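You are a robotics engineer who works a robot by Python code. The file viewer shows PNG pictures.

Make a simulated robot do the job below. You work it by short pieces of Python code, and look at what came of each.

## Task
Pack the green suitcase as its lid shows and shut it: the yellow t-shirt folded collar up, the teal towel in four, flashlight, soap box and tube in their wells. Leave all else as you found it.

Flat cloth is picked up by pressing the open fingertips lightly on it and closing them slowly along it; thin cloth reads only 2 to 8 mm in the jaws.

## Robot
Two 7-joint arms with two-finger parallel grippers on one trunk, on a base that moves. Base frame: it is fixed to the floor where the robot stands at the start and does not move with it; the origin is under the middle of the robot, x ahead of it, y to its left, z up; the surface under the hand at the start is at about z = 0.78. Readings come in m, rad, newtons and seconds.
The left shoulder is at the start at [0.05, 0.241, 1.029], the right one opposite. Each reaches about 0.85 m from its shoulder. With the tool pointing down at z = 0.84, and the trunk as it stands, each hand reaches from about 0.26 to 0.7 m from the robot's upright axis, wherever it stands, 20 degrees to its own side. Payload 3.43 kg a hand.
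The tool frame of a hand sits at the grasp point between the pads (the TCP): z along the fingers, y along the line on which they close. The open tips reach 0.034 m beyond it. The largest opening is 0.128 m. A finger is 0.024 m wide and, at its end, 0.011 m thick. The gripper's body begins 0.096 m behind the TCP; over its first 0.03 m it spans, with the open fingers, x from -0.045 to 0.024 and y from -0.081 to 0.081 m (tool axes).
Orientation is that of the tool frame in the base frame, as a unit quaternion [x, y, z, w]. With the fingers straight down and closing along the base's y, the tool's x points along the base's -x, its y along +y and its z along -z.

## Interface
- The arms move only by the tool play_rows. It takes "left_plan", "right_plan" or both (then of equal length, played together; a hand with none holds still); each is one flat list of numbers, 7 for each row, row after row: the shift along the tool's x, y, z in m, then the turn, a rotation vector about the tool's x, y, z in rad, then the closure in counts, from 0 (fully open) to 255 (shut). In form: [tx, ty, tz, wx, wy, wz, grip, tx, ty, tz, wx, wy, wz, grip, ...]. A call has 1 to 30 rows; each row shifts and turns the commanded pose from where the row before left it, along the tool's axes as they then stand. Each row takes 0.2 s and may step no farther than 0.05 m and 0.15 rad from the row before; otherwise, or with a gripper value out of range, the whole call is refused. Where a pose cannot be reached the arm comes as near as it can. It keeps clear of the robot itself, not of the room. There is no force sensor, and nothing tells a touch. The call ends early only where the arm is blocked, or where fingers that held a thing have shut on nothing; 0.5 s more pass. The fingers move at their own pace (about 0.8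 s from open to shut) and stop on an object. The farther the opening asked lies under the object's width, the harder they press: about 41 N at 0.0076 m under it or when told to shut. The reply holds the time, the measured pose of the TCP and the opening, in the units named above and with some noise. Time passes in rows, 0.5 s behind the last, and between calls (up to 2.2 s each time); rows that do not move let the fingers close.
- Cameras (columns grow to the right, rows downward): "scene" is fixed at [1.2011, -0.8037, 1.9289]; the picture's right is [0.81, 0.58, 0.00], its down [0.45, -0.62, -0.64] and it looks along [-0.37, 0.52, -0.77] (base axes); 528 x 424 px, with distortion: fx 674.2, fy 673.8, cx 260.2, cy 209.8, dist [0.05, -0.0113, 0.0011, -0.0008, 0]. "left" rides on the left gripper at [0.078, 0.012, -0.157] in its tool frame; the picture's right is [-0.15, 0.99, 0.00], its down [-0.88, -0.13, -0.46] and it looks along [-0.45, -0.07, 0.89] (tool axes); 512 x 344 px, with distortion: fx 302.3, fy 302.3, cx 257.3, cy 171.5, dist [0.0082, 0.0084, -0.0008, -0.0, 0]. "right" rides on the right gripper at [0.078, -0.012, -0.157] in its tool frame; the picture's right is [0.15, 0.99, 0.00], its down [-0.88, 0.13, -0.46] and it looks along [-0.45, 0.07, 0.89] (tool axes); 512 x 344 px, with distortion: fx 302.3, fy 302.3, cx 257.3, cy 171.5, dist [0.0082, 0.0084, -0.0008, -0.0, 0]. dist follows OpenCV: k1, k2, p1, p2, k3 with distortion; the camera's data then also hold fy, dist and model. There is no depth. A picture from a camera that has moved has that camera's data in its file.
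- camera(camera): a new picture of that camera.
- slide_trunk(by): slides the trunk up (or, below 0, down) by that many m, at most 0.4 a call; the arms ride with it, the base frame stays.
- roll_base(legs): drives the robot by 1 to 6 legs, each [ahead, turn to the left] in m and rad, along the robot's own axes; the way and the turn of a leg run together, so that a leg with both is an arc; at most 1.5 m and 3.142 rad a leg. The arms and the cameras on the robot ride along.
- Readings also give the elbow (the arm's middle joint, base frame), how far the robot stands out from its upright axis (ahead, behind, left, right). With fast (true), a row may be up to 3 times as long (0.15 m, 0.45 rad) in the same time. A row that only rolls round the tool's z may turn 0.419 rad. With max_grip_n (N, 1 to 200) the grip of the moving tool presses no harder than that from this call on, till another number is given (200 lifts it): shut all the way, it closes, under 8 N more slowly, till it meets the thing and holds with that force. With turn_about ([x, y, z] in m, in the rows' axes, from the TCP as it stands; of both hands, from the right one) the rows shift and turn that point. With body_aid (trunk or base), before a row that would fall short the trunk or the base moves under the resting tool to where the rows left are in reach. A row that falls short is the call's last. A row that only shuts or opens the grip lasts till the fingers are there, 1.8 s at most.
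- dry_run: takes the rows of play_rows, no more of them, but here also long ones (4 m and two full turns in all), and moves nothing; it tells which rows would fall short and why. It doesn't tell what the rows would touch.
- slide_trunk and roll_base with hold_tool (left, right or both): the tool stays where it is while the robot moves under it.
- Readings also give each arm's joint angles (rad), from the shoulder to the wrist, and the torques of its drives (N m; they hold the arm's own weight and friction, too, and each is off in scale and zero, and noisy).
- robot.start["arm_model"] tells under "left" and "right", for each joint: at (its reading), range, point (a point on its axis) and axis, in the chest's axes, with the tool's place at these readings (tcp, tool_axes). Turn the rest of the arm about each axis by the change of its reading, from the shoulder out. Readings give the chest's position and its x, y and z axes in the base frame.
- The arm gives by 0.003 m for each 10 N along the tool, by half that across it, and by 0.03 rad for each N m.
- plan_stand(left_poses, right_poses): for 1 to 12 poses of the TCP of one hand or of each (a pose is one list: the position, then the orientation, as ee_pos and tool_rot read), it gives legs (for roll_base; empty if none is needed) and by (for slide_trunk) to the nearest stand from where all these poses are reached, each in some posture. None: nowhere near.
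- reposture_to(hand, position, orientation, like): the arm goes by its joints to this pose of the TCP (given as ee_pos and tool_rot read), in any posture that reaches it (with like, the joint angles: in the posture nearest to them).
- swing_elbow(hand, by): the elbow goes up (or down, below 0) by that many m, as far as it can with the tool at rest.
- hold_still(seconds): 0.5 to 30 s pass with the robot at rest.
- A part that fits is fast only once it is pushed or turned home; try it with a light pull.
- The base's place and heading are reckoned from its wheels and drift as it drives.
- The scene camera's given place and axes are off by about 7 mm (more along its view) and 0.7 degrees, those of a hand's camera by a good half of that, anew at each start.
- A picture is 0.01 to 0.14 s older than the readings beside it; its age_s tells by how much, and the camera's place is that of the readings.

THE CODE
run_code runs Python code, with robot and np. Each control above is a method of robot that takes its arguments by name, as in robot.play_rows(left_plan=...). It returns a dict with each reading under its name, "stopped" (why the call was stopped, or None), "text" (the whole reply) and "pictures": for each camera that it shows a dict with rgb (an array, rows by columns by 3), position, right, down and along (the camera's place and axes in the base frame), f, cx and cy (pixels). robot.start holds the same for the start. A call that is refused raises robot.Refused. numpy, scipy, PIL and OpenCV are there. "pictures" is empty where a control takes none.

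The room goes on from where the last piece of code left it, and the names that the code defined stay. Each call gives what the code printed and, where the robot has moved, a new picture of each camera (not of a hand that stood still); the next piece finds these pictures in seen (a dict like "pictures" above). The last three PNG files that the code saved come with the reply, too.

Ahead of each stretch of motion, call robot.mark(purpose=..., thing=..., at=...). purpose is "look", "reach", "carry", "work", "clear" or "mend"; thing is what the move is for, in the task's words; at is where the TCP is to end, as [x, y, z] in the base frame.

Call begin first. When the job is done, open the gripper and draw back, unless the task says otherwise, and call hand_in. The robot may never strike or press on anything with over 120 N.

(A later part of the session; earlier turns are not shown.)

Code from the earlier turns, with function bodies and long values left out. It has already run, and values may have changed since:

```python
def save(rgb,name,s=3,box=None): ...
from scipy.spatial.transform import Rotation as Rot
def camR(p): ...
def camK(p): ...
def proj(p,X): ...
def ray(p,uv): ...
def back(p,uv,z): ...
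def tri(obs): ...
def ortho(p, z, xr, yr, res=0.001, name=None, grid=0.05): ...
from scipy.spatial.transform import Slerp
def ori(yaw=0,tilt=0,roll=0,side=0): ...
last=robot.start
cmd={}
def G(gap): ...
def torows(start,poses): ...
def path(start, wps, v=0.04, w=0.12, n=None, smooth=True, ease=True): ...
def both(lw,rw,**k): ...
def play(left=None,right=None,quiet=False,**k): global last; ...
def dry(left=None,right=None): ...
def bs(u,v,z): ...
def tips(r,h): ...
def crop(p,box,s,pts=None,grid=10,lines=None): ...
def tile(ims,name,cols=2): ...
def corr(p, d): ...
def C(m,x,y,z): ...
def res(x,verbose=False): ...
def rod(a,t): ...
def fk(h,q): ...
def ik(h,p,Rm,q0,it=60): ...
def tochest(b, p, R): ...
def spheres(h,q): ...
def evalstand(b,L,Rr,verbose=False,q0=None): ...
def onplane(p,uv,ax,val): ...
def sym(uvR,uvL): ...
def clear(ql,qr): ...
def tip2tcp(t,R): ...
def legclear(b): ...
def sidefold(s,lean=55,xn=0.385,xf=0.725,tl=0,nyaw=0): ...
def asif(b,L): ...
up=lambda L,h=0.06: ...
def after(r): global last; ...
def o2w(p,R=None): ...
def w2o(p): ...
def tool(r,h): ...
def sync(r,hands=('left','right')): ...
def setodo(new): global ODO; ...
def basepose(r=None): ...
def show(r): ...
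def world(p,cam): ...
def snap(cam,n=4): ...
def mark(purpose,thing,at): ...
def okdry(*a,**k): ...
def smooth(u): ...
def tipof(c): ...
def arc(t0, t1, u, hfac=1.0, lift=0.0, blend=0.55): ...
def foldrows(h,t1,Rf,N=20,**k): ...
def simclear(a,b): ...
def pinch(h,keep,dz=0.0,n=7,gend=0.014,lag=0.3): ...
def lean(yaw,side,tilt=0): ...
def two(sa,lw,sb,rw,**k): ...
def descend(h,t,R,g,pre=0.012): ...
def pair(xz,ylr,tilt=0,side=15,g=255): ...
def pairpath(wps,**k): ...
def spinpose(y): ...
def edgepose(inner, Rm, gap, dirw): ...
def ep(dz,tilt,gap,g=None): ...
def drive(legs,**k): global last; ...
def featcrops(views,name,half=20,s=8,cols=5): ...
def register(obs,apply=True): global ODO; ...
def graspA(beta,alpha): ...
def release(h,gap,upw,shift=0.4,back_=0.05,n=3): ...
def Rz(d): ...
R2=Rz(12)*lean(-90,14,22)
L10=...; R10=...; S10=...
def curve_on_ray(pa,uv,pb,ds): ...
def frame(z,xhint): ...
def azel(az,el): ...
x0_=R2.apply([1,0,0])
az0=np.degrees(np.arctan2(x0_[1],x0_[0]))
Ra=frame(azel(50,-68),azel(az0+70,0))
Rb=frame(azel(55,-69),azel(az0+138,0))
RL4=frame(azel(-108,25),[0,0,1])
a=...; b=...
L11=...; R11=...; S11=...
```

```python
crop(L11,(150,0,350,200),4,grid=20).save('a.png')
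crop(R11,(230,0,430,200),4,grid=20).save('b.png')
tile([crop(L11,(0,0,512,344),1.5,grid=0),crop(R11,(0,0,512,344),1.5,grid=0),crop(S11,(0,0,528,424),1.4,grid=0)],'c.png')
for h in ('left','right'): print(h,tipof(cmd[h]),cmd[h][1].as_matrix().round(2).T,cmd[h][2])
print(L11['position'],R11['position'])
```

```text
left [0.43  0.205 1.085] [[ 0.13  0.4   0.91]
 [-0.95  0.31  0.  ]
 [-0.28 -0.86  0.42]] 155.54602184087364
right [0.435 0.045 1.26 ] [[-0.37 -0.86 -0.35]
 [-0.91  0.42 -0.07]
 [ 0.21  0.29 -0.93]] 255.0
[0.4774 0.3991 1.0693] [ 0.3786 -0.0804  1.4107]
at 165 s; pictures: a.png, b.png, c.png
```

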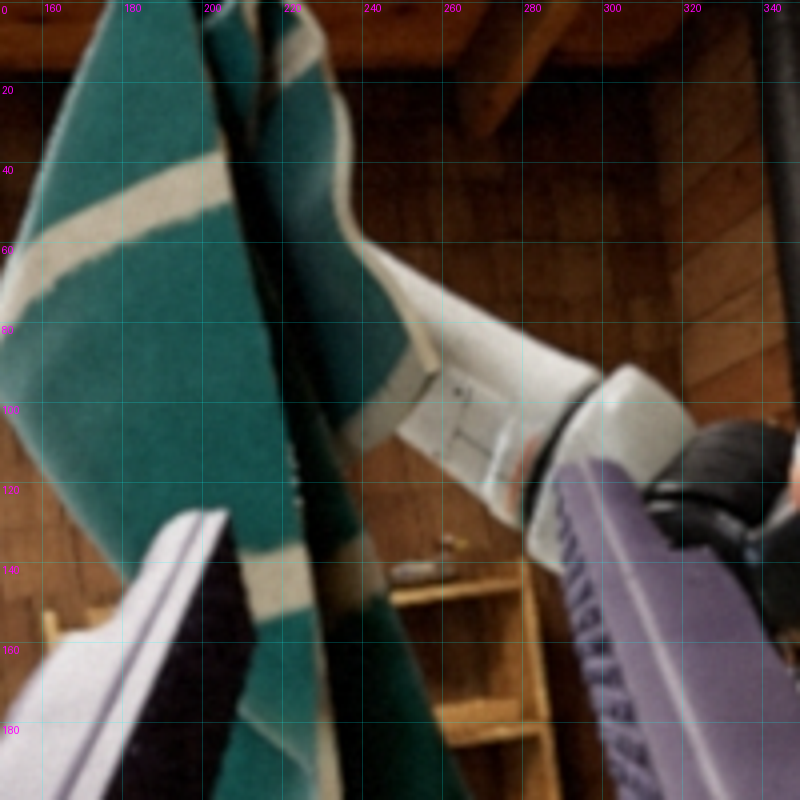

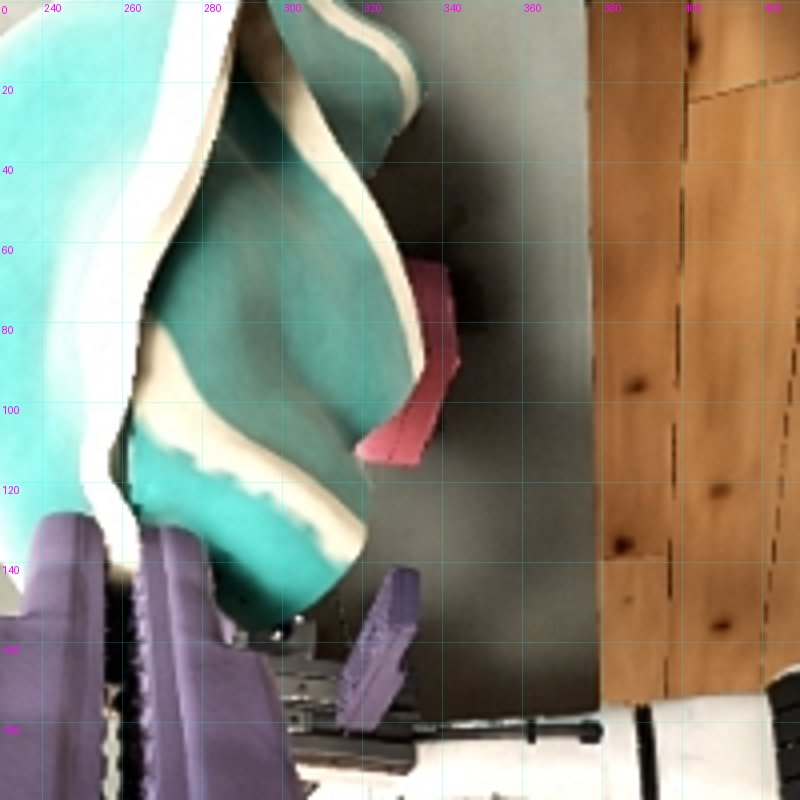

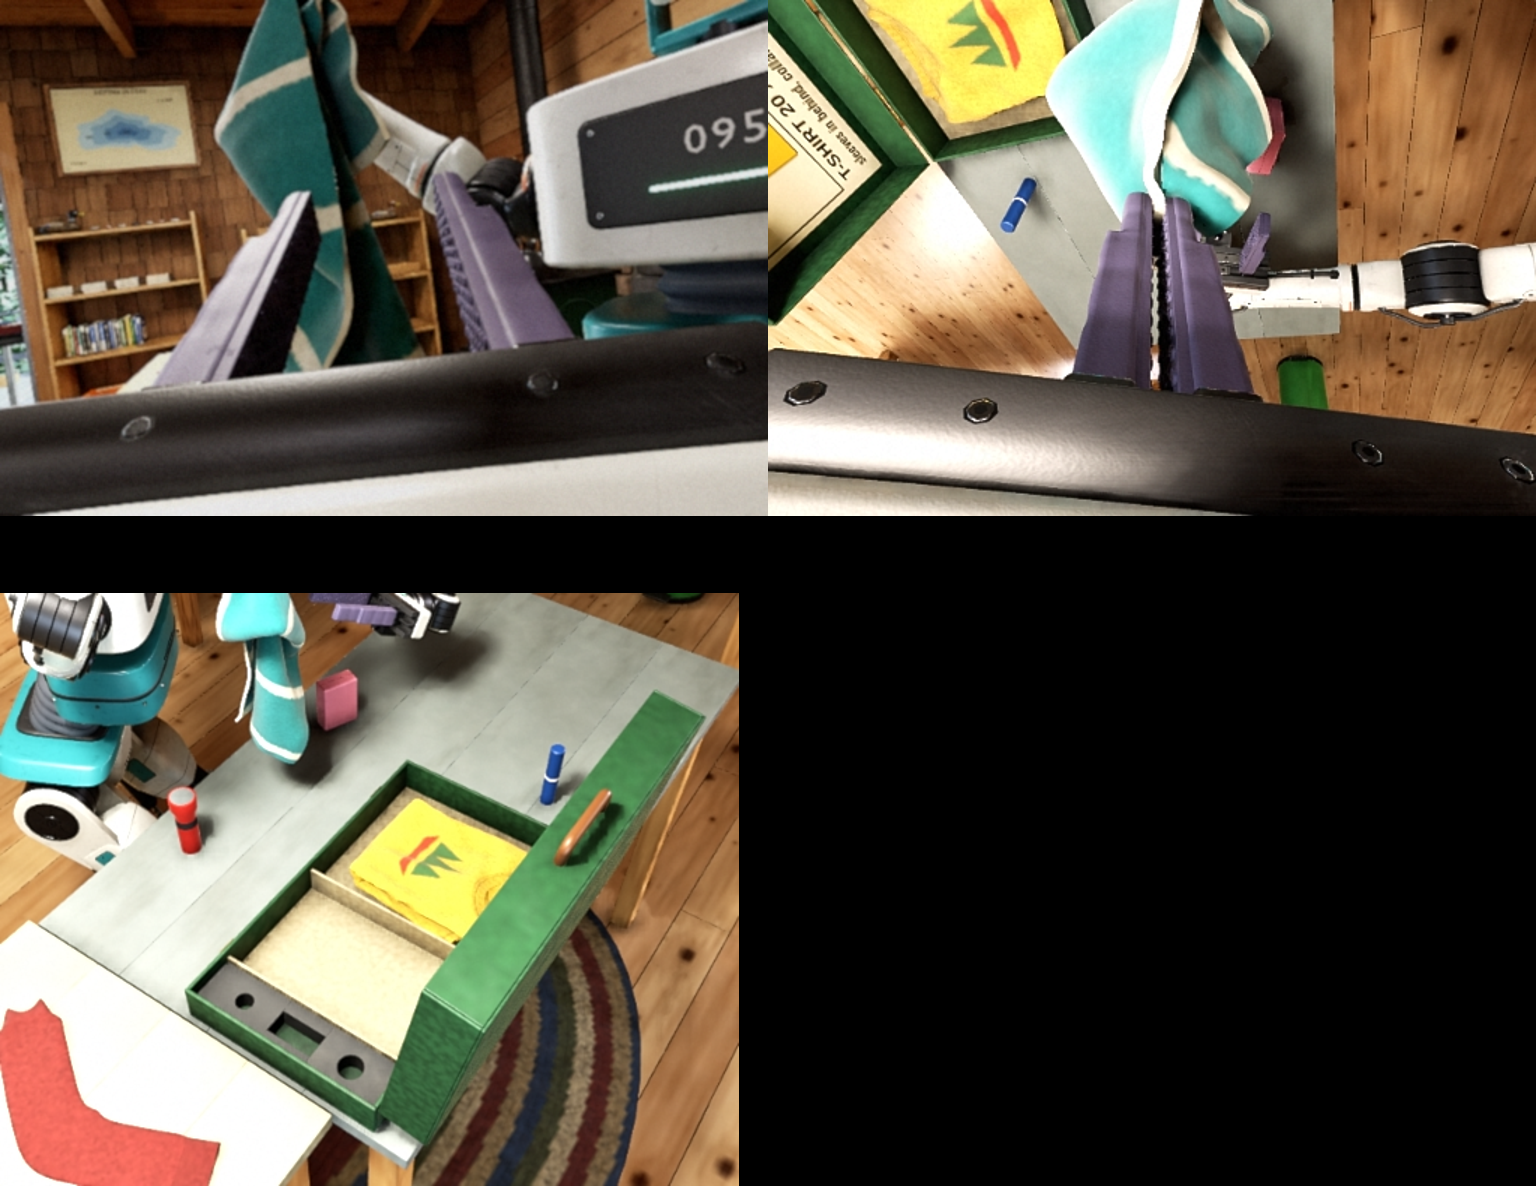

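```python
def matchcurve(pa,uva,pb,curve):
    c=np.array(curve,float); s=np.linspace(0,len(c)-1,300); cc=np.c_[np.interp(s,range(len(c)),c[:,0]),np.interp(s,range(len(c)),c[:,1])]
    best=None
    for uv in cc:
        X,e=tri([(pa,uva),(pb,uv)]); m=np.abs(e).sum()
        if best is None or m<best[0]: best=(m,X,uv)
    return best
band_R=[(335,94),(334.5,82),(332,66),(326,50),(318,36),(308,18),(300,2)]
for uv in [(259,93),(252,100),(245,106),(238,112)]:
    print('band',uv,matchcurve(L11,uv,R11,band_R))
side_R=[(335,94),(330,101),(324,107),(318,112),(321,122),(321,133),(316,142),(305,153)]
for uv in [(255,85),(250,76),(244,67),(239,60),(236,45),(236,30),(231,12),(226,2)]:
    print('side',uv,matchcurve(L11,uv,R11,side_R))
crop(L11,(200,0,290,130),7,grid=10).save('a.png')
crop(R11,(270,10,360,160),6,grid=10).save('b.png')
```

```text
band (259, 93) (np.float64(0.0), array([0.3839, 0.0887, 1.1396]), array([334.8495,  90.388 ]))
band (252, 100) (np.float64(0.0), array([0.3844, 0.059 , 1.1389]), array([330.6355,  62.3612]))
band (245, 106) (np.float64(0.0), array([0.3894, 0.0412, 1.1361]), array([322.388 ,  43.6789]))
band (238, 112) (np.float64(0.1), array([0.3956, 0.0262, 1.1322]), array([312.8495,  26.7291]))
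side (255, 85) (np.float64(0.0), array([0.3885, 0.0935, 1.147 ]), array([331.0201,  99.5719]))
side (250, 76) (np.float64(0.0), array([0.3916, 0.09  , 1.1576]), array([327.7124, 103.2876]))
side (244, 67) (np.float64(0.0), array([0.3959, 0.087 , 1.1682]), array([322.9365, 107.8863]))
side (239, 60) (np.float64(0.0), array([0.3995, 0.0841, 1.1767]), array([318.7224, 111.398 ]))
side (236, 45) (np.float64(0.0), array([0.3966, 0.068 , 1.1987]), array([319.7057, 110.5786]))
side (236, 30) (np.float64(0.0), array([0.3885, 0.0449, 1.2252]), array([327.1505, 103.8495]))
side (231, 12) (np.float64(0.0), array([0.3862, 0.0227, 1.2573]), array([328.1338, 102.8662]))
side (226, 2) (np.float64(0.0), array([0.3889, 0.0144, 1.2739]), array([321.9532, 108.7057]))
at 165 s; pictures: a.png, b.png
```

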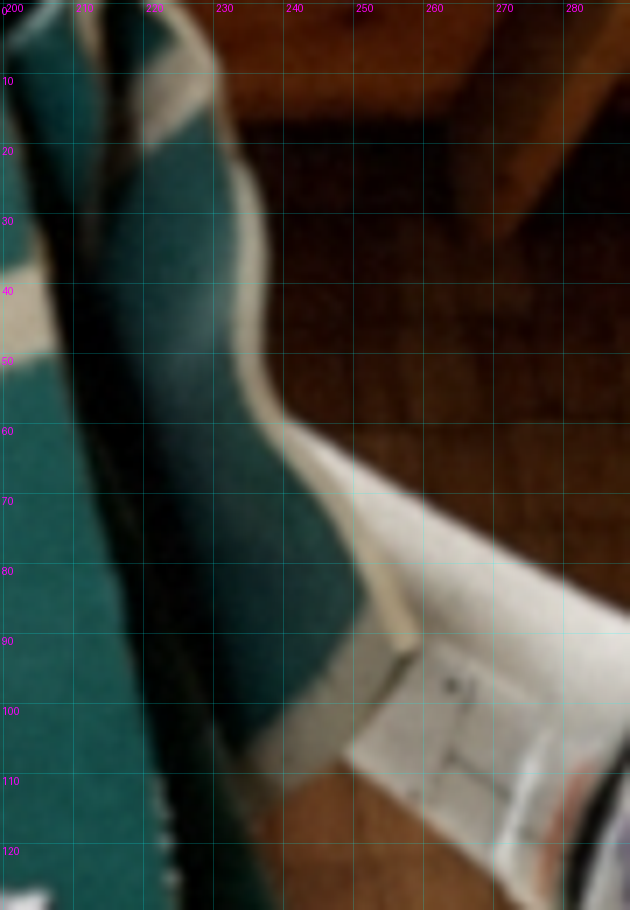

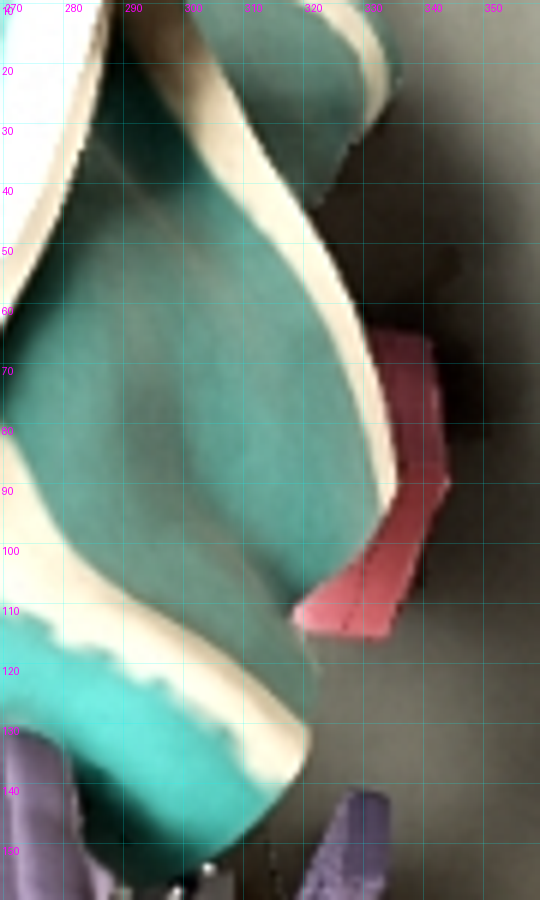

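```python
Bc=np.array([0.384,0.090,1.139]); eb=np.array([0.03,-1,-0.02]); eb/=np.linalg.norm(eb); es=np.array([0.38,-0.1,0.92]); es-=eb*(es@eb); es/=np.linalg.norm(es)
nrm=np.cross(eb,es); print(nrm)
for al in (30,40,45):
    z=np.cos(np.radians(al))*eb+np.sin(np.radians(al))*es; RG=frame(z,es)
    tg=Bc+0.024*eb+0.021*es
    pre=tg-0.062*z
    a=path('left',[(tip2tcp(pre,RG),RG,G(0.04)),(tip2tcp(tg,RG),RG,G(0.04))])
    print(al,z.round(2),tg,pre); 
    q={h:np.array(last[h+'_joint angles']) for h in ('left','right')}
    evalstand(basepose(),[x[:2] for x in a],[cmd['right'][:2]]*len(a),verbose=True,q0=q)
    print(dry(a,None)['text'][:300])
print(robot.start['arm_model']['left'])
```

```text
[-0.925  -0.0353  0.3782]
30 [ 0.22 -0.87  0.45] [0.3927 0.0659 1.158 ] [0.3793 0.1197 1.1303]
[ 1.19  0.06 -1.2   0.78 -0.06  1.74 -1.49] [ 2.79  0.83 -1.71  1.57 -0.85  1.96 -2.81] [0. 0.] 0.226 0.167
[ 1.12  0.23 -1.2   1.14 -0.04  1.47 -1.46] [ 2.79  0.83 -1.71  1.57 -0.85  1.96 -2.81] [0. 0.] 0.215 0.167
[ 1.07  0.34 -1.19  1.39 -0.03  1.24 -1.43] [ 2.79  0.83 -1.71  1.57 -0.85  1.96 -2.81] [0. 0.] 0.201 0.167
[ 1.04  0.41 -1.19  1.59 -0.01  1.02 -1.41] [ 2.79  0.83 -1.71  1.57 -0.85  1.96 -2.81] [0. 0.] 0.184 0.167
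[ 1.02  0.45 -1.19  1.75  0.    0.81 -1.39] [ 2.79  0.83 -1.71  1.57 -0.85  1.96 -2.81] [0. 0.] 0.165 0.167
[ 1.02  0.44 -1.2   1.85  0.01  0.63 -1.38] [ 2.79  0.83 -1.71  1.57 -0.85  1.96 -2.81] [0. 0.] 0.143 0.154
[ 1.05  0.36 -1.21  1.85  0.01  0.55 -1.38] [ 2.79  0.83 -1.71  1.57 -0.85  1.96 -2.81] [0. 0.] 0.115 0.144
[ 1.07  0.3  -1.21  1.83  0.01  0.51 -1.38] [ 2.79  0.83 -1.71  1.57 -0.85  1.96 -2.81] [0. 0.] 0.1 0.14
every row is in reach
every row is in reach
40 [ 0.27 -0.77  0.58] [0.3927 0.0659 1.158 ] [0.3762 0.1136 1.122 ]
[ 1.18  0.06 -1.2   0.8  -0.05  1.73 -1.5 ] [ 2.79  0.83 -1.71  1.57 -0.85  1.96 -2.81] [0. 0.] 0.226 0.167
[ 1.08  0.23 -1.19  1.16 -0.03  1.46 -1.49] [ 2.79  0.83 -1.71  1.57 -0.85  1.96 -2.81] [0. 0.] 0.217 0.167
[ 1.    0.33 -1.18  1.41 -0.    1.23 -1.49] [ 2.79  0.83 -1.71  1.57 -0.85  1.96 -2.81] [0. 0.] 0.205 0.167
[ 0.93  0.38 -1.17  1.61  0.02  1.02 -1.51] [ 2.79  0.83 -1.71  1.57 -0.85  1.96 -2.81] [0. 0.] 0.19 0.167
[ 0.86  0.4  -1.15  1.76  0.05  0.8  -1.54] [ 2.79  0.83 -1.71  1.57 -0.85  1.96 -2.81] [0. 0.] 0.173 0.159
[ 0.81  0.38 -1.14  1.88  0.07  0.61 -1.57] [ 2.79  0.83 -1.71  1.57 -0.85  1.96 -2.81] [0. 0.] 0.154 0.135
[ 0.85  0.29 -1.15  1.87  0.07  0.52 -1.57] [ 2.79  0.83 -1.71  1.57 -0.85  1.96 -2.81] [0. 0.] 0.121 0.128
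[ 0.88  0.24 -1.15  1.86  0.07  0.47 -1.57] [ 2.79  0.83 -1.71  1.57 -0.85  1.96 -2.81] [0. 0.] 0.102 0.125
every row is in reach
every row is in reach
45 [ 0.29 -0.71  0.64] [0.3927 0.0659 1.158 ] [0.3748 0.11   1.1183]
[ 1.17  0.07 -1.19  0.81 -0.05  1.72 -1.5 ] [ 2.79  0.83 -1.71  1.57 -0.85  1.96 -2.81] [0. 0.] 0.226 0.167
[ 1.06  0.23 -1.18  1.17 -0.02  1.45 -1.5 ] [ 2.79  0.83 -1.71  1.57 -0.85  1.96 -2.81] [0. 0.] 0.217 0.167
[ 0.96  0.32 -1.17  1.42  0.01  1.22 -1.52] [ 2.79  0.83 -1.71  1.57 -0.85  1.96 -2.81] [0. 0.] 0.205 0.167
[ 0.88  0.37 -1.16  1.61  0.04  1.02 -1.56] [ 2.79  0.83 -1.71  1.57 -0.85  1.96 -2.81] [0. 0.] 0.192 0.167
[ 0.79  0.37 -1.14  1.76  0.07  0.81 -1.61] [ 2.79  0.83 -1.71  1.57 -0.85  1.96 -2.81] [0. 0.] 0.176 0.147
[ 0.71  0.34 -1.12  1.88  0.1   0.61 -1.67] [ 2.79  0.83 -1.71  1.57 -0.85  1.96 -2.81] [0. 0.] 0.159 0.121
[ 0.75  0.25 -1.13  1.88  0.1   0.52 -1.67] [ 2.79  0.83 -1.71  1.57 -0.85  1.96 -2.81] [0. 0.] 0.125 0.115
[ 0.78  0.19 -1.13  1.86  0.1   0.47 -1.67] [ 2.79  0.83 -1.71  1.57 -0.85  1.96 -2.81] [0. 0.] 0.103 0.115
every row is in reach
every row is in reach
{'at': [2.09701, 0.49358, -1.66086, 1.65283, -1.09485, 1.69245, -1.97362], 'range': [[-1.15192, 2.96706], [-0.40143, 2.56563], [-2.56563, 2.56563], [0.03491, 2.51327], [-2.86234, 2.86234], [-2.00713, 2.00713], [-3.00197, 3.00197]], 'point': [[0.05, 0.1768, 0.0], [0.05, 0.2412, 0.0], [0.1208, 0.2852, 0.0411], [0.2951, 0.3705, 0.1403], [0.3484, 0.2908, 0.1611], [0.4278, 0.1046, 0.1861], [0.4278, 0.1045, 0.1311]], 'axis': [[0.0, -1.0, 0.0], [-0.5022, 0.0, 0.8647], [-0.7615, -0.4737, -0.4423], [0.4634, 0.0791, -0.8826], [-0.3892, 0.913, -0.1225], [0.9199, 0.392, -0.0009], [0.0004, 0.0015, 1.0]], 'slides': [False, False, False, False, False, False, False], 'tcp': [0.4277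, 0.1042, -0.0499], 'tool_axes': [[-1.0, -0.0001, 0.0004], [-0.0001, 1.0, -0.0015], [-0.0004, -0.0015, -1.0]]}
at 165 s; pictures: scene
```

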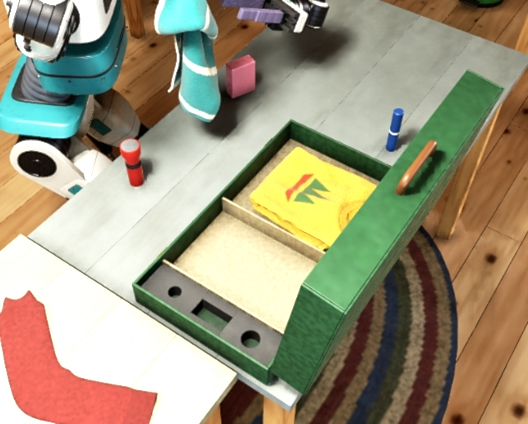

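```python
def armw(h,q,b=None):
    b=b or basepose(); S=spheres(h,q); P=Rz(b[2]).apply(S[:,:3])+[b[0],b[1],b[3]]; return np.c_[P,S[:,3]]
def simq(h,L,b=None,q0=None):
    b=b or basepose(); q=np.array(last[h+'_joint angles']) if q0 is None else q0; out=[]
    for a in L:
        pc,Rc_=tochest(b,a[0],a[1]); q,e=ik(h,pc,Rc_.as_matrix(),q); out.append((q,e))
    return out
al=36
z=np.cos(np.radians(al))*eb+np.sin(np.radians(al))*es; RG=frame(z,es); zG=z
tg=Bc+0.024*eb+0.021*es; pre=tg-0.06*z
a=path('left',[(tip2tcp(pre,RG),RG,G(0.04))])
Q=simq('left',a)
print(armw('left',Q[-1][0]).round(3))
dmin=min((np.linalg.norm(armw('left',q)[:,:3]-[0.396,0.277,0.877],axis=1)-armw('left',q)[:,3]).min() for q,e in Q); print(dmin)
if dmin>0.035:
    mark('reach','teal towel',a[-1][0]); r=play(a,None)
    L12=snap('left'); R12=snap('right'); S12=snap('scene')
    tile([crop(L12,(150,0,400,220),3,pts=[tg,Bc],grid=20),crop(R12,(200,0,450,220),3,pts=[tg,Bc],grid=20)],'a.png')
```

```text
[[-0.065  0.292  1.099  0.06 ]
 [-0.042  0.327  1.069  0.06 ]
 [-0.019  0.363  1.04   0.06 ]
 [ 0.004  0.399  1.01   0.06 ]
 [ 0.027  0.435  0.98   0.06 ]
 [ 0.05   0.471  0.951  0.06 ]
 [ 0.073  0.506  0.921  0.06 ]
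 [ 0.073  0.506  0.921  0.05 ]
 [ 0.113  0.478  0.932  0.05 ]
 [ 0.152  0.449  0.942  0.05 ]
 [ 0.192  0.42   0.953  0.05 ]
 [ 0.232  0.392  0.963  0.05 ]
 [ 0.271  0.363  0.973  0.05 ]
 [ 0.311  0.334  0.984  0.05 ]
 [ 0.311  0.334  0.984  0.045]
 [ 0.316  0.32   0.993  0.045]
 [ 0.32   0.305  1.002  0.045]
 [ 0.324  0.291  1.012  0.045]
 [ 0.329  0.277  1.021  0.045]
 [ 0.333  0.262  1.03   0.045]
 [ 0.337  0.248  1.04   0.045]
 [ 0.289  0.238  1.066  0.035]
 [ 0.391  0.242  1.024  0.035]
 [ 0.334  0.221  1.029  0.03 ]
 [ 0.352  0.323  1.082  0.028]
 [ 0.355  0.191  1.077  0.03 ]
 [ 0.372  0.134  1.114  0.025]]
0.08743805559429292
left pos [0.3693 0.142  1.1084] err [-0.2 -0.2  0.1] rot err 0.005 gap 0.0403 q [0.899, 0.422, -1.173, 1.874, 0.075, 0.616, -1.522]
right pos [0.4277 0.0352 1.2916] err [-0.3  0.2 -0.1] rot err 0.005 gap 0.0043 q [2.681, 0.829, -1.56, 1.564, -0.899, 2.016, -2.756]
t 166.3 stopped None base [ 0.022  0.061 32.297  1.099]
at 167 s; pictures: scene, left, a.png
```

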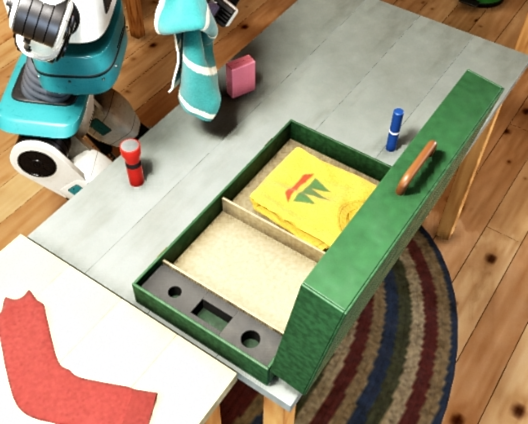

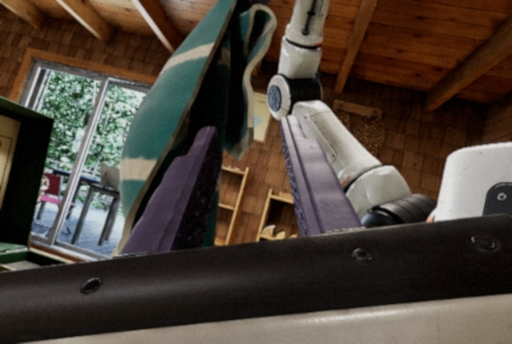

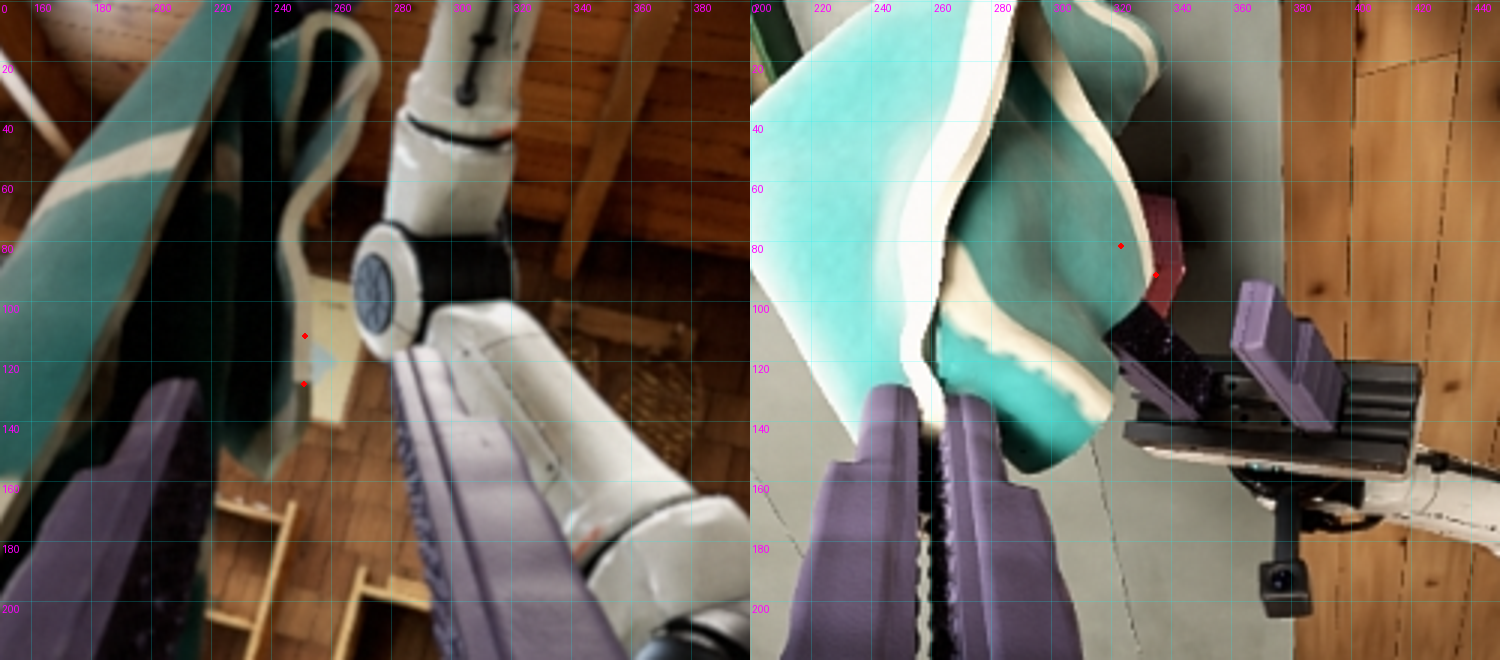

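```python
a=path('left',[(tip2tcp(tg+0.003*zG,RG),RG,G(0.034))],v=0.025)
a+=[(a[-1][0],RG,G(0.022)),(a[-1][0],RG,G(0.012)),(a[-1][0],RG,255),(a[-1][0],RG,255)]
mark('reach','teal towel',a[-1][0]); r=play(a,None)
L13=snap('left'); R13=snap('right'); S13=snap('scene')
tile([crop(L13,(150,0,400,220),3,pts=[tg,Bc],grid=20),crop(R13,(200,0,450,220),3,pts=[tg,Bc],grid=20)],'a.png')
```

```text
left pos [0.3845 0.0904 1.1407] err [-0.6 -0.6 -0.9] rot err 0.006 gap 0.0029 q [0.958, 0.264, -1.18, 1.85, 0.058, 0.475, -1.508]
right pos [0.4277 0.0352 1.2916] err [-0.3  0.2 -0.1] rot err 0.005 gap 0.0043 q [2.681, 0.829, -1.56, 1.564, -0.899, 2.016, -2.758]
t 169.2 stopped None base [ 0.022  0.061 32.297  1.099]
at 172 s; pictures: scene, left, a.png
```

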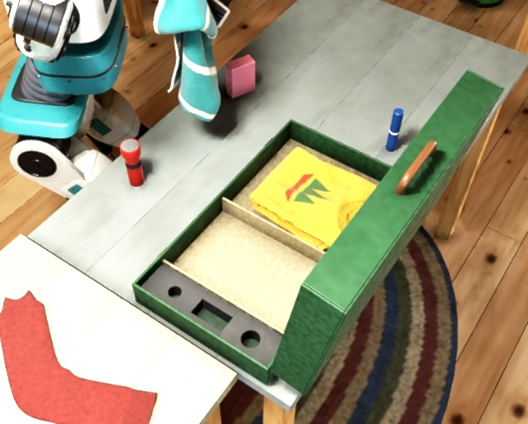

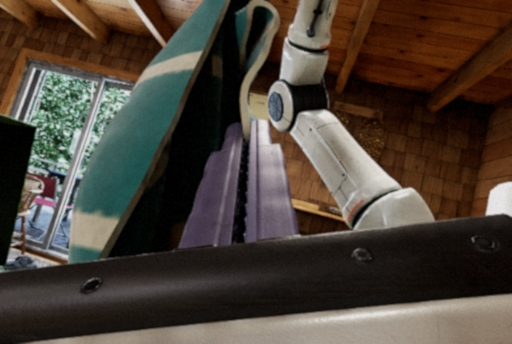

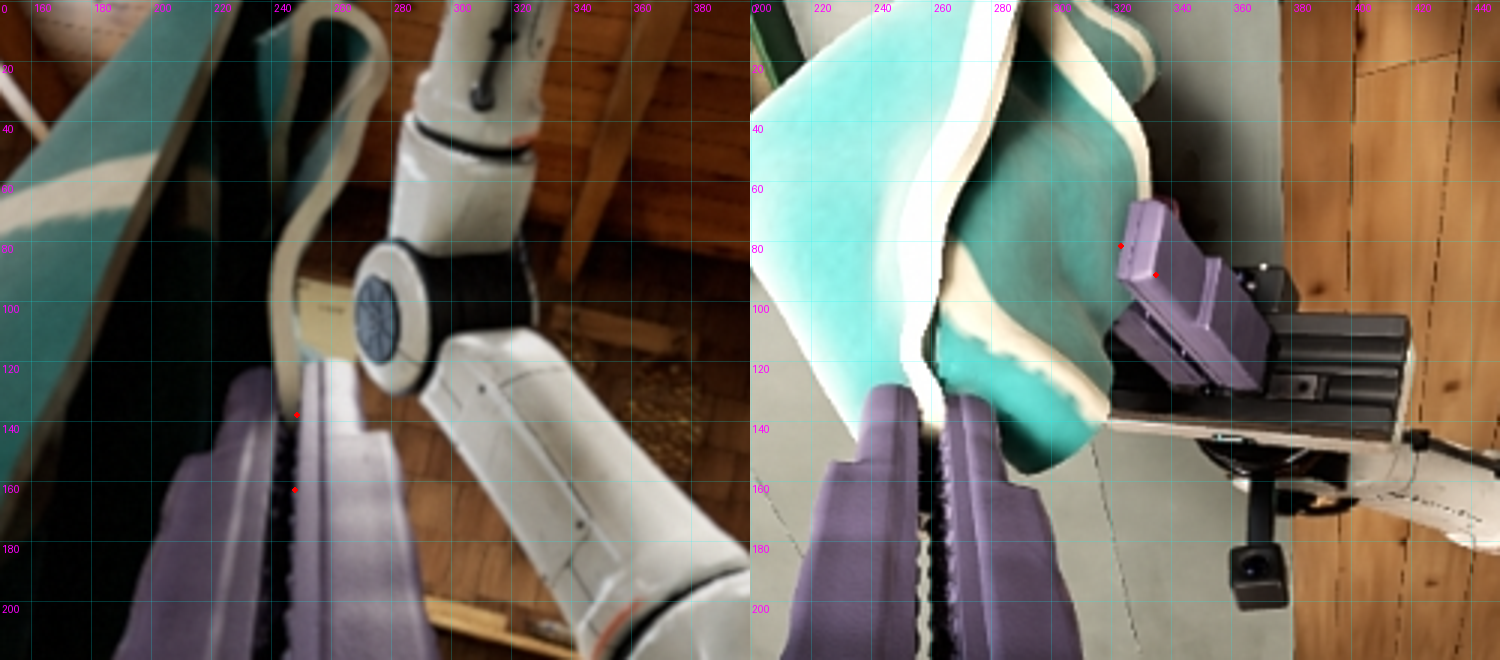

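```python
hd=basepose()[2]; bp=basepose()
def Bw(x,y,z,b=None):
    b=b or basepose(); return Rz(b[2]).apply([x,y,0])+[b[0],b[1],z]
Ry=lambda d: Rot.from_euler('y',d,degrees=True)
def untangle(dz,tilt=20,xb=0.42,zt=1.30,half=0.095,sl=45,sr=35):
    up=np.array([0,0,dz])
    sL=(cmd['left'][0]+up,cmd['left'][1],255); sR=(cmd['right'][0]+up,cmd['right'][1],255)
    tB=tipof(sL); tA=tipof(sR)
    RLf=Rz(hd)*lean(-90,-sl,tilt); RRf=Rz(hd)*lean(-90,sr,tilt)
    fB=Bw(xb,half,zt); fA=Bw(xb,-half,zt)
    RL1=Rz(8)*Ry(45)*RG; RL2=Rz(18)*Ry(95)*RG
    RR1=Rz(-42)*cmd['right'][1]; RR2=Slerp([0,1],Rot.concatenate([RR1,RRf]))(0.5)
    B1=tB+(fB-tB)*0.33+[0,0,0.01]; B2=tB+(fB-tB)*0.67+[0,0,0.01]
    A1=tA+(fA-tA)*0.33; A2=tA+(fA-tA)*0.67
    lw=[(tip2tcp(B1,RL1),RL1,255),(tip2tcp(B2,RL2),RL2,255),(tip2tcp(fB,RLf),RLf,255)]
    rw=[(tip2tcp(A1,RR1),RR1,255),(tip2tcp(A2,RR2),RR2,255),(tip2tcp(fA,RRf),RRf,255)]
    return two(sL,lw,sR,rw,w=0.14)
a,b=untangle(0.12)
print(len(a))
q={h:np.array(last[h+'_joint angles']) for h in ('left','right')}
print(evalstand((bp[0],bp[1],bp[2],bp[3]+0.12),[x[:2] for x in a],[x[:2] for x in b],verbose=True,q0=q))
print([round(np.linalg.norm(tipof(x)-tipof(y)),3) for x,y in zip(a,b)])
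dn=lambda L:[(x[0]-[0,0,0.12],x[1],x[2]) for x in L]
print(dry(dn(a),dn(b))['text'][:1200])
```

```text
20
[ 0.96  0.31 -1.17  1.91  0.09  0.41 -1.46] [ 2.77  0.81 -1.69  1.58 -0.87  1.96 -2.73] [0. 0.] 0.096 0.129
[ 0.98  0.39 -1.16  2.03  0.15  0.28 -1.38] [ 2.78  0.78 -1.72  1.6  -0.88  1.93 -2.6 ] [0. 0.] 0.092 0.125
[ 1.    0.48 -1.15  2.13  0.22  0.15 -1.3 ] [ 2.8   0.74 -1.75  1.61 -0.88  1.92 -2.47] [0. 0.] 0.089 0.123
[ 1.04  0.56 -1.13  2.22  0.3   0.04 -1.21] [ 2.81  0.69 -1.78  1.61 -0.89  1.9  -2.34] [0. 0.] 0.087 0.123
[ 1.11  0.65 -1.13  2.29  0.4  -0.06 -1.11] [ 2.81  0.64 -1.81  1.61 -0.89  1.89 -2.22] [0. 0.] 0.086 0.124
[ 1.21  0.74 -1.14  2.34  0.51 -0.13 -1.01] [ 2.82  0.59 -1.84  1.6  -0.89  1.89 -2.1 ] [0. 0.] 0.087 0.118
[ 1.32  0.83 -1.17  2.38  0.64 -0.18 -0.92] [ 2.81  0.56 -1.87  1.58 -0.87  1.87 -2.  ] [0. 0.] 0.089 0.113
[ 1.47  0.91 -1.23  2.4   0.8  -0.2  -0.86] [ 2.8   0.56 -1.89  1.55 -0.83  1.85 -1.91] [0. 0.] 0.092 0.11
[ 1.67  0.99 -1.36  2.4   1.02 -0.18 -0.84] [ 2.78  0.57 -1.91  1.53 -0.79  1.81 -1.82] [0. 0.] 0.096 0.111
[ 1.99  1.04 -1.61  2.38  1.42 -0.13 -1.  ] [ 2.77  0.58 -1.92  1.52 -0.76  1.78 -1.73] [0. 0.] 0.101 0.115
[ 2.06  1.07 -1.62  2.35  1.9  -0.23 -1.32] [ 2.76  0.59 -1.94  1.52 -0.73  1.74 -1.64] [0. 0.] 0.107 0.121
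[ 2.06  1.09 -1.55  2.3   2.07 -0.39 -1.34] [ 2.75  0.61 -1.95  1.52 -0.7   1.69 -1.56] [0. 0.] 0.113 0.13
[ 2.08  1.1  -1.52  2.24  2.18 -0.53 -1.31] [ 2.74  0.63 -1.97  1.53 -0.67  1.64 -1.47] [0. 0.] 0.12 0.141
[ 2.13  1.1  -1.53  2.2   2.22 -0.63 -1.21] [ 2.73  0.66 -1.99  1.55 -0.64  1.58 -1.37] [0. 0.] 0.127 0.14
[ 2.18  1.1  -1.54  2.15  2.25 -0.73 -1.12] [ 2.73  0.69 -2.    1.58 -0.62  1.51 -1.28] [0. 0.] 0.134 0.14
[ 2.23  1.09 -1.56  2.09  2.28 -0.84 -1.03] [ 2.73  0.72 -2.02  1.62 -0.61  1.44 -1.19] [0. 0.] 0.142 0.141
[ 2.26  1.07 -1.58  2.02  2.31 -0.94 -0.94] [ 2.73  0.75 -2.04  1.66 -0.59  1.36 -1.09] [0. 0.] 0.15 0.145
[ 2.29  1.05 -1.59  1.95  2.34 -1.04 -0.87] [ 2.73  0.78 -2.06  1.71 -0.59  1.28 -1.  ] [0. 0.] 0.158 0.151
[ 2.31  1.02 -1.62  1.87  2.37 -1.15 -0.8 ] [ 2.74  0.81 -2.09  1.76 -0.59  1.19 -0.9 ] [0. 0.] 0.166 0.157
[ 2.32  1.01 -1.63  1.83  2.38 -1.2  -0.77] [ 2.75  0.83 -2.1   1.79 -0.59  1.15 -0.85] [0. 0.] 0.171 0.156
(np.float64(0.00015383677727923124), np.float64(0.08611751141482366), np.float64(0.11038805681929213), 1)
[np.float64(0.108), np.float64(0.103), np.float64(0.101), np.float64(0.1), np.float64(0.101), np.float64(0.104), np.float64(0.107), np.float64(0.111), np.float64(0.115), np.float64(0.12), np.float64(0.126), np.float64(0.133), np.float64(0.139), np.float64(0.146), np.float64(0.153), np.float64(0.161), np.float64(0.169), np.float64(0.177), np.float64(0.186), np.float64(0.19)]
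every row is in reach
every row is in reach
at 172 s; pictures: scene
```

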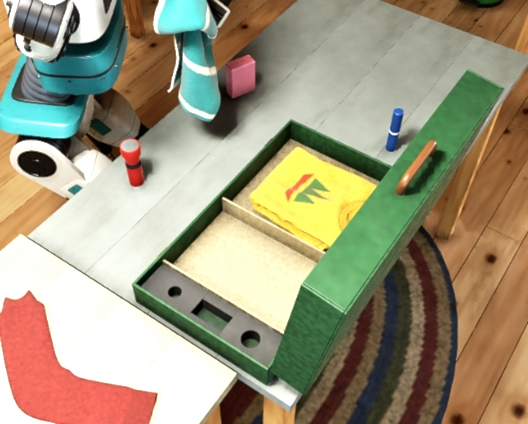

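```python
def untangle(dz,tilt=15,xb=0.47,zt=1.30,half=0.095,sl=45,sr=35,yc=0.0,y1=-10,y2=-5):
    up=np.array([0,0,dz])
    sL=(cmd['left'][0]+up,cmd['left'][1],255); sR=(cmd['right'][0]+up,cmd['right'][1],255)
    tB=tipof(sL); tA=tipof(sR)
    RLf=Rz(hd)*lean(-90,-sl,tilt); RRf=Rz(hd)*lean(-90,sr,tilt)
    fB=Bw(xb,yc+half,zt); fA=Bw(xb,yc-half,zt)
    RL1=Rz(y1)*Ry(35)*RG; RL2=Rz(y2)*Ry(95)*RG
    RR1=Rz(-50)*cmd['right'][1]; RR2=Slerp([0,1],Rot.concatenate([RR1,RRf]))(0.55)
    B1=tB+(fB-tB)*0.42+[0,0,0.0]; B2=tB+(fB-tB)*0.76+[0,0,0.0]
    A1=tA+(fA-tA)*0.33; A2=tA+(fA-tA)*0.67
    lw=[(tip2tcp(B1,RL1),RL1,255),(tip2tcp(B2,RL2),RL2,255),(tip2tcp(fB,RLf),RLf,255)]
    rw=[(tip2tcp(A1,RR1),RR1,255),(tip2tcp(A2,RR2),RR2,255),(tip2tcp(fA,RRf),RRf,255)]
    return two(sL,lw,sR,rw,w=0.14)
q={h:np.array(last[h+'_joint angles']) for h in ('left','right')}
for kw in [dict(),dict(y1=0,y2=5),dict(y1=0,y2=5,xb=0.5)]:
    a,b=untangle(0.12,**kw); print(kw,len(a))
    bb=(bp[0],bp[1],bp[2],bp[3]+0.12)
    print(evalstand(bb,[x[:2] for x in a],[x[:2] for x in b],q0=q))
    Q=simq('left',a,bb); print(np.round([x[0][5] for x in Q],2),Q[-1][0].round(2))
    print(np.round([np.linalg.norm(tipof(x)-tipof(y)) for x,y in zip(a,b)],3))
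    print(dry(dn(a),dn(b))['text'][:600])
```

```text
{} 22
(np.float64(5.078907533107138e-05), np.float64(0.10100943649455088), np.float64(0.13888034069626812), 1)
[0.47 0.48 0.51 0.56 0.62 0.63 0.64 0.66 0.7  0.76 0.82 0.9  0.99 0.98 0.96 0.96 0.96 0.97 1.   1.03 1.07 1.09] [ 2.78  0.66 -2.48  1.58 -0.1   1.09  1.84]
[0.111 0.118 0.128 0.139 0.149 0.157 0.164 0.17  0.174 0.178 0.181 0.185 0.188 0.19  0.192 0.193 0.193 0.193 0.193 0.192 0.191 0.19 ]
every row is in reach
every row is in reach
{'y1': 0, 'y2': 5} 21
(np.float64(0.00011538616627768752), np.float64(0.10110961369466956), np.float64(0.13591510076140031), 1)
[0.44 0.4  0.37 0.36 0.36 0.36 0.37 0.4  0.45 0.51 0.59 0.68 0.77 0.78 0.8  0.83 0.88 0.93 0.99 1.05 1.09] [ 2.8   0.64 -2.52  1.58 -0.06  1.09  1.81]
[0.111 0.118 0.129 0.141 0.15  0.158 0.164 0.17  0.173 0.176 0.179 0.182 0.185 0.188 0.189 0.19  0.191 0.191 0.191 0.19  0.19 ]
every row is in reach
every row is in reach
{'y1': 0, 'y2': 5, 'xb': 0.5} 21
(np.float64(0.00012122603121742931), np.float64(0.10100878719351439), np.float64(0.13755731410764346), 1)
[0.45 0.41 0.39 0.39 0.4  0.39 0.41 0.44 0.48 0.55 0.62 0.72 0.81 0.82 0.84 0.87 0.91 0.96 1.02 1.09 1.13] [ 2.72  0.58 -2.52  1.45 -0.03  1.13  1.76]
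[0.111 0.118 0.129 0.141 0.151 0.158 0.165 0.171 0.174 0.177 0.18  0.183 0.186 0.188 0.19  0.191 0.191 0.192 0.191 0.191 0.19 ]
every row is in reach
every row is in reach
at 172 s; pictures: scene
```

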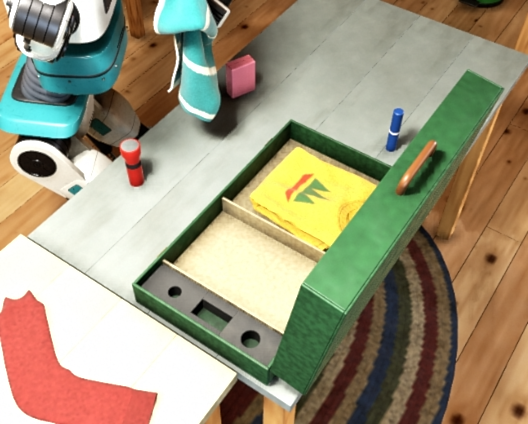

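```python
mark('work','teal towel',cmd['left'][0]+[0,0,0.12])
r=after(robot.slide_trunk(by=0.12))
print(tipof(cmd['left']),tipof(cmd['right']),cmd['left'][2],cmd['right'][2],basepose())
a,b=untangle(0.0,y1=0,y2=5,half=0.088,xb=0.47)
print(np.round([np.linalg.norm(tipof(x)-tipof(y)) for x,y in zip(a,b)],3))
if okdry(a,b) and cmd['left'][2]==255 and cmd['right'][2]==255:
    mark('work','teal towel',a[-1][0]); r=play(a,b)
    L14=snap('left'); R14=snap('right'); S14=snap('scene')
```

```text
left pos [0.3848 0.0911 1.2599] err [0. 0. 0.] rot err 0.000 gap 0.0029 q [0.967, 0.269, -1.192, 1.848, 0.089, 0.478, -1.536]
right pos [0.4284 0.0357 1.4107] err [0. 0. 0.] rot err 0.000 gap 0.0043 q [2.683, 0.831, -1.567, 1.567, -0.897, 2.009, -2.759]
t 174.4 stopped None base [ 0.022  0.061 32.297  1.219]
[0.3931 0.0635 1.2778] [0.4354 0.0455 1.3789] 255 255.0 (np.float64(0.022364960698071146), np.float64(0.06114575793838912), np.float64(32.297260023757175), np.float64(1.219))
[0.112 0.118 0.127 0.138 0.146 0.153 0.159 0.164 0.166 0.169 0.171 0.173 0.176 0.178 0.179 0.179 0.179 0.179 0.178 0.177 0.176]
every row is in reach
left pos [0.3547 0.4032 1.3249] err [ 0.2 -0.4  1.7] rot err 0.003 gap 0.0029 q [2.639, 0.749, -2.225, 1.576, -0.325, 1.117, 2.023]
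right pos [0.4702 0.2176 1.3286] err [-0.8  0.1  1.7] rot err 0.003 gap 0.0029 q [2.513, 0.714, -1.951, 1.527, -0.621, 1.272, -0.871]
t 179.6 stopped None base [ 0.022  0.061 32.297  1.218]
at 183 s; pictures: scene, right, left
```

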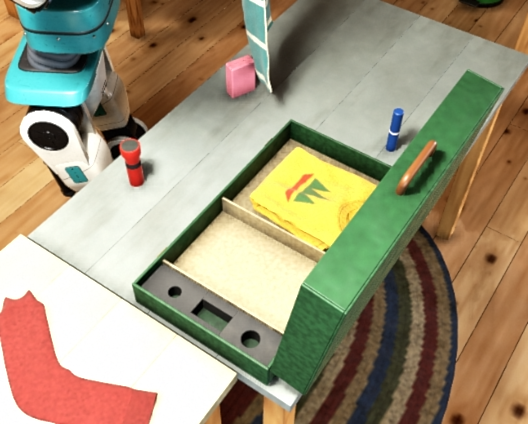

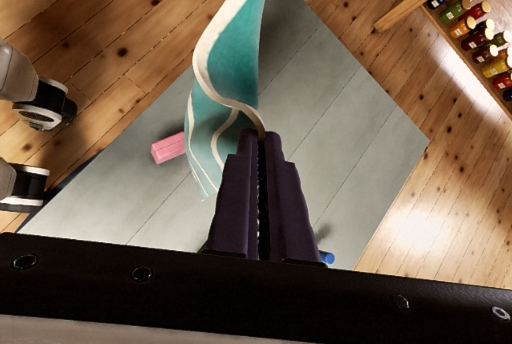

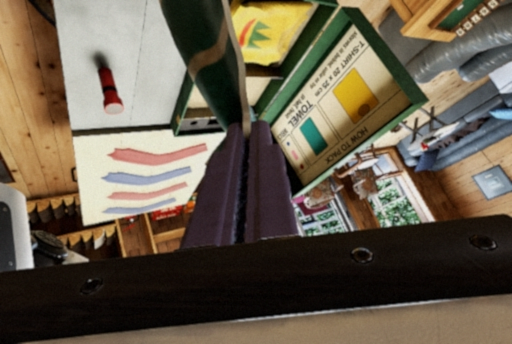

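```python
tA=tipof(cmd['right']); tB=tipof(cmd['left'])
tile([crop(R14,(150,0,330,220),4,pts=[tA,tB],grid=20),crop(S14,(200,0,320,120),6,grid=10)],'a.png')
for uv in [(258,125),(245,108),(225,101),(205,88),(198,65),(205,40),(222,15),(235,0)]:
    X=back(R14,uv,1.31); X=np.ravel(X); print(uv,Rz(-hd).apply(X-[bp[0],bp[1],0]).round(3))
```

```text
(258, 125) [ 0.466 -0.075  1.31 ]
(245, 108) [ 0.456 -0.066  1.31 ]
(225, 101) [ 0.442 -0.065  1.31 ]
(205, 88) [ 0.429 -0.06   1.31 ]
(198, 65) [ 0.422 -0.046  1.31 ]
(205, 40) [ 0.424 -0.029  1.31 ]
(222, 15) [ 0.432 -0.009  1.31 ]
(235, 0) [0.439 0.004 1.31 ]
at 183 s; pictures: a.png
```

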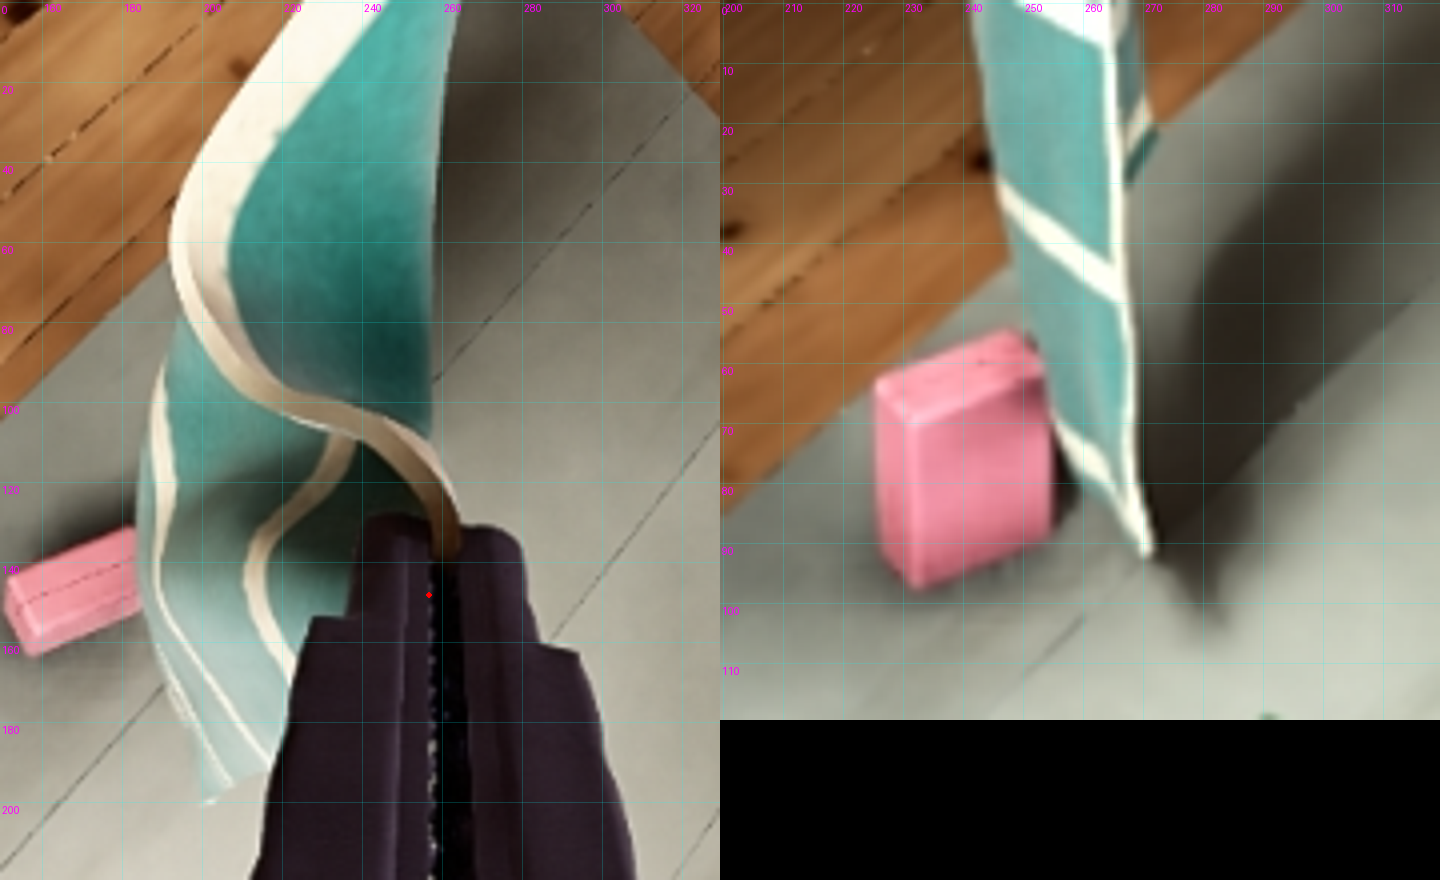

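```python
print(tri([(R14,(201,200)),(S14,(271,92))]))
def tp(xb,z,half,tilt,sl=45,sr=35,yc=0.0,g=255,b=None,dz=0,dx=0):
    b=b or basepose()
    RL=Rz(b[2])*lean(-90,-sl,tilt); RR=Rz(b[2])*lean(-90,sr,tilt)
    return (tip2tcp(Bw(xb+dx/2,yc+half,z+dz/2,b),RL),RL,g),(tip2tcp(Bw(xb-dx/2,yc-half,z-dz/2,b),RR),RR,g)
a,b=pairpath([tp(0.47,1.31,0.11,6)],v=0.012)
if okdry(a,b):
    mark('work','teal towel',a[-1][0]); r=play(a,b)
    L15=snap('left'); R15=snap('right'); S15=snap('scene')
    print(tips(r,'left'),tips(r,'right'))
```

```text
(array([0.5166, 0.2352, 0.8646]), [[1.1, -0.0], [-0.9, 0.2]])
every row is in reach
left pos [0.345  0.4241 1.3358] err [-0.5 -0.2  1.9] rot err 0.004 gap 0.0029 q [2.55, 0.726, -2.162, 1.396, -0.298, 1.335, 2.073]
right pos [0.4856 0.2012 1.3399] err [-0.4 -0.1  2.2] rot err 0.004 gap 0.0029 q [2.464, 0.661, -1.948, 1.326, -0.529, 1.473, -0.901]
t 184.7 stopped None base [ 0.022  0.061 32.297  1.219]
[[0.3626 0.3967 1.3201]
 [0.355  0.4121 1.3033]
 [0.3533 0.3909 1.3189]
 [0.3457 0.4063 1.3021]
 [0.365  0.3983 1.3204]
 [0.3574 0.4136 1.3036]
 [0.3742 0.4041 1.3215]
 [0.3667 0.4195 1.3047]] [[0.4824 0.2106 1.3052]
 [0.4706 0.2264 1.3189]
 [0.4731 0.2048 1.304 ]
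 [0.4614 0.2206 1.3177]
 [0.4848 0.2122 1.3055]
 [0.473  0.228  1.3192]
 [0.4941 0.218  1.3067]
 [0.4823 0.2338 1.3204]]
at 187 s; pictures: scene, right, left
```

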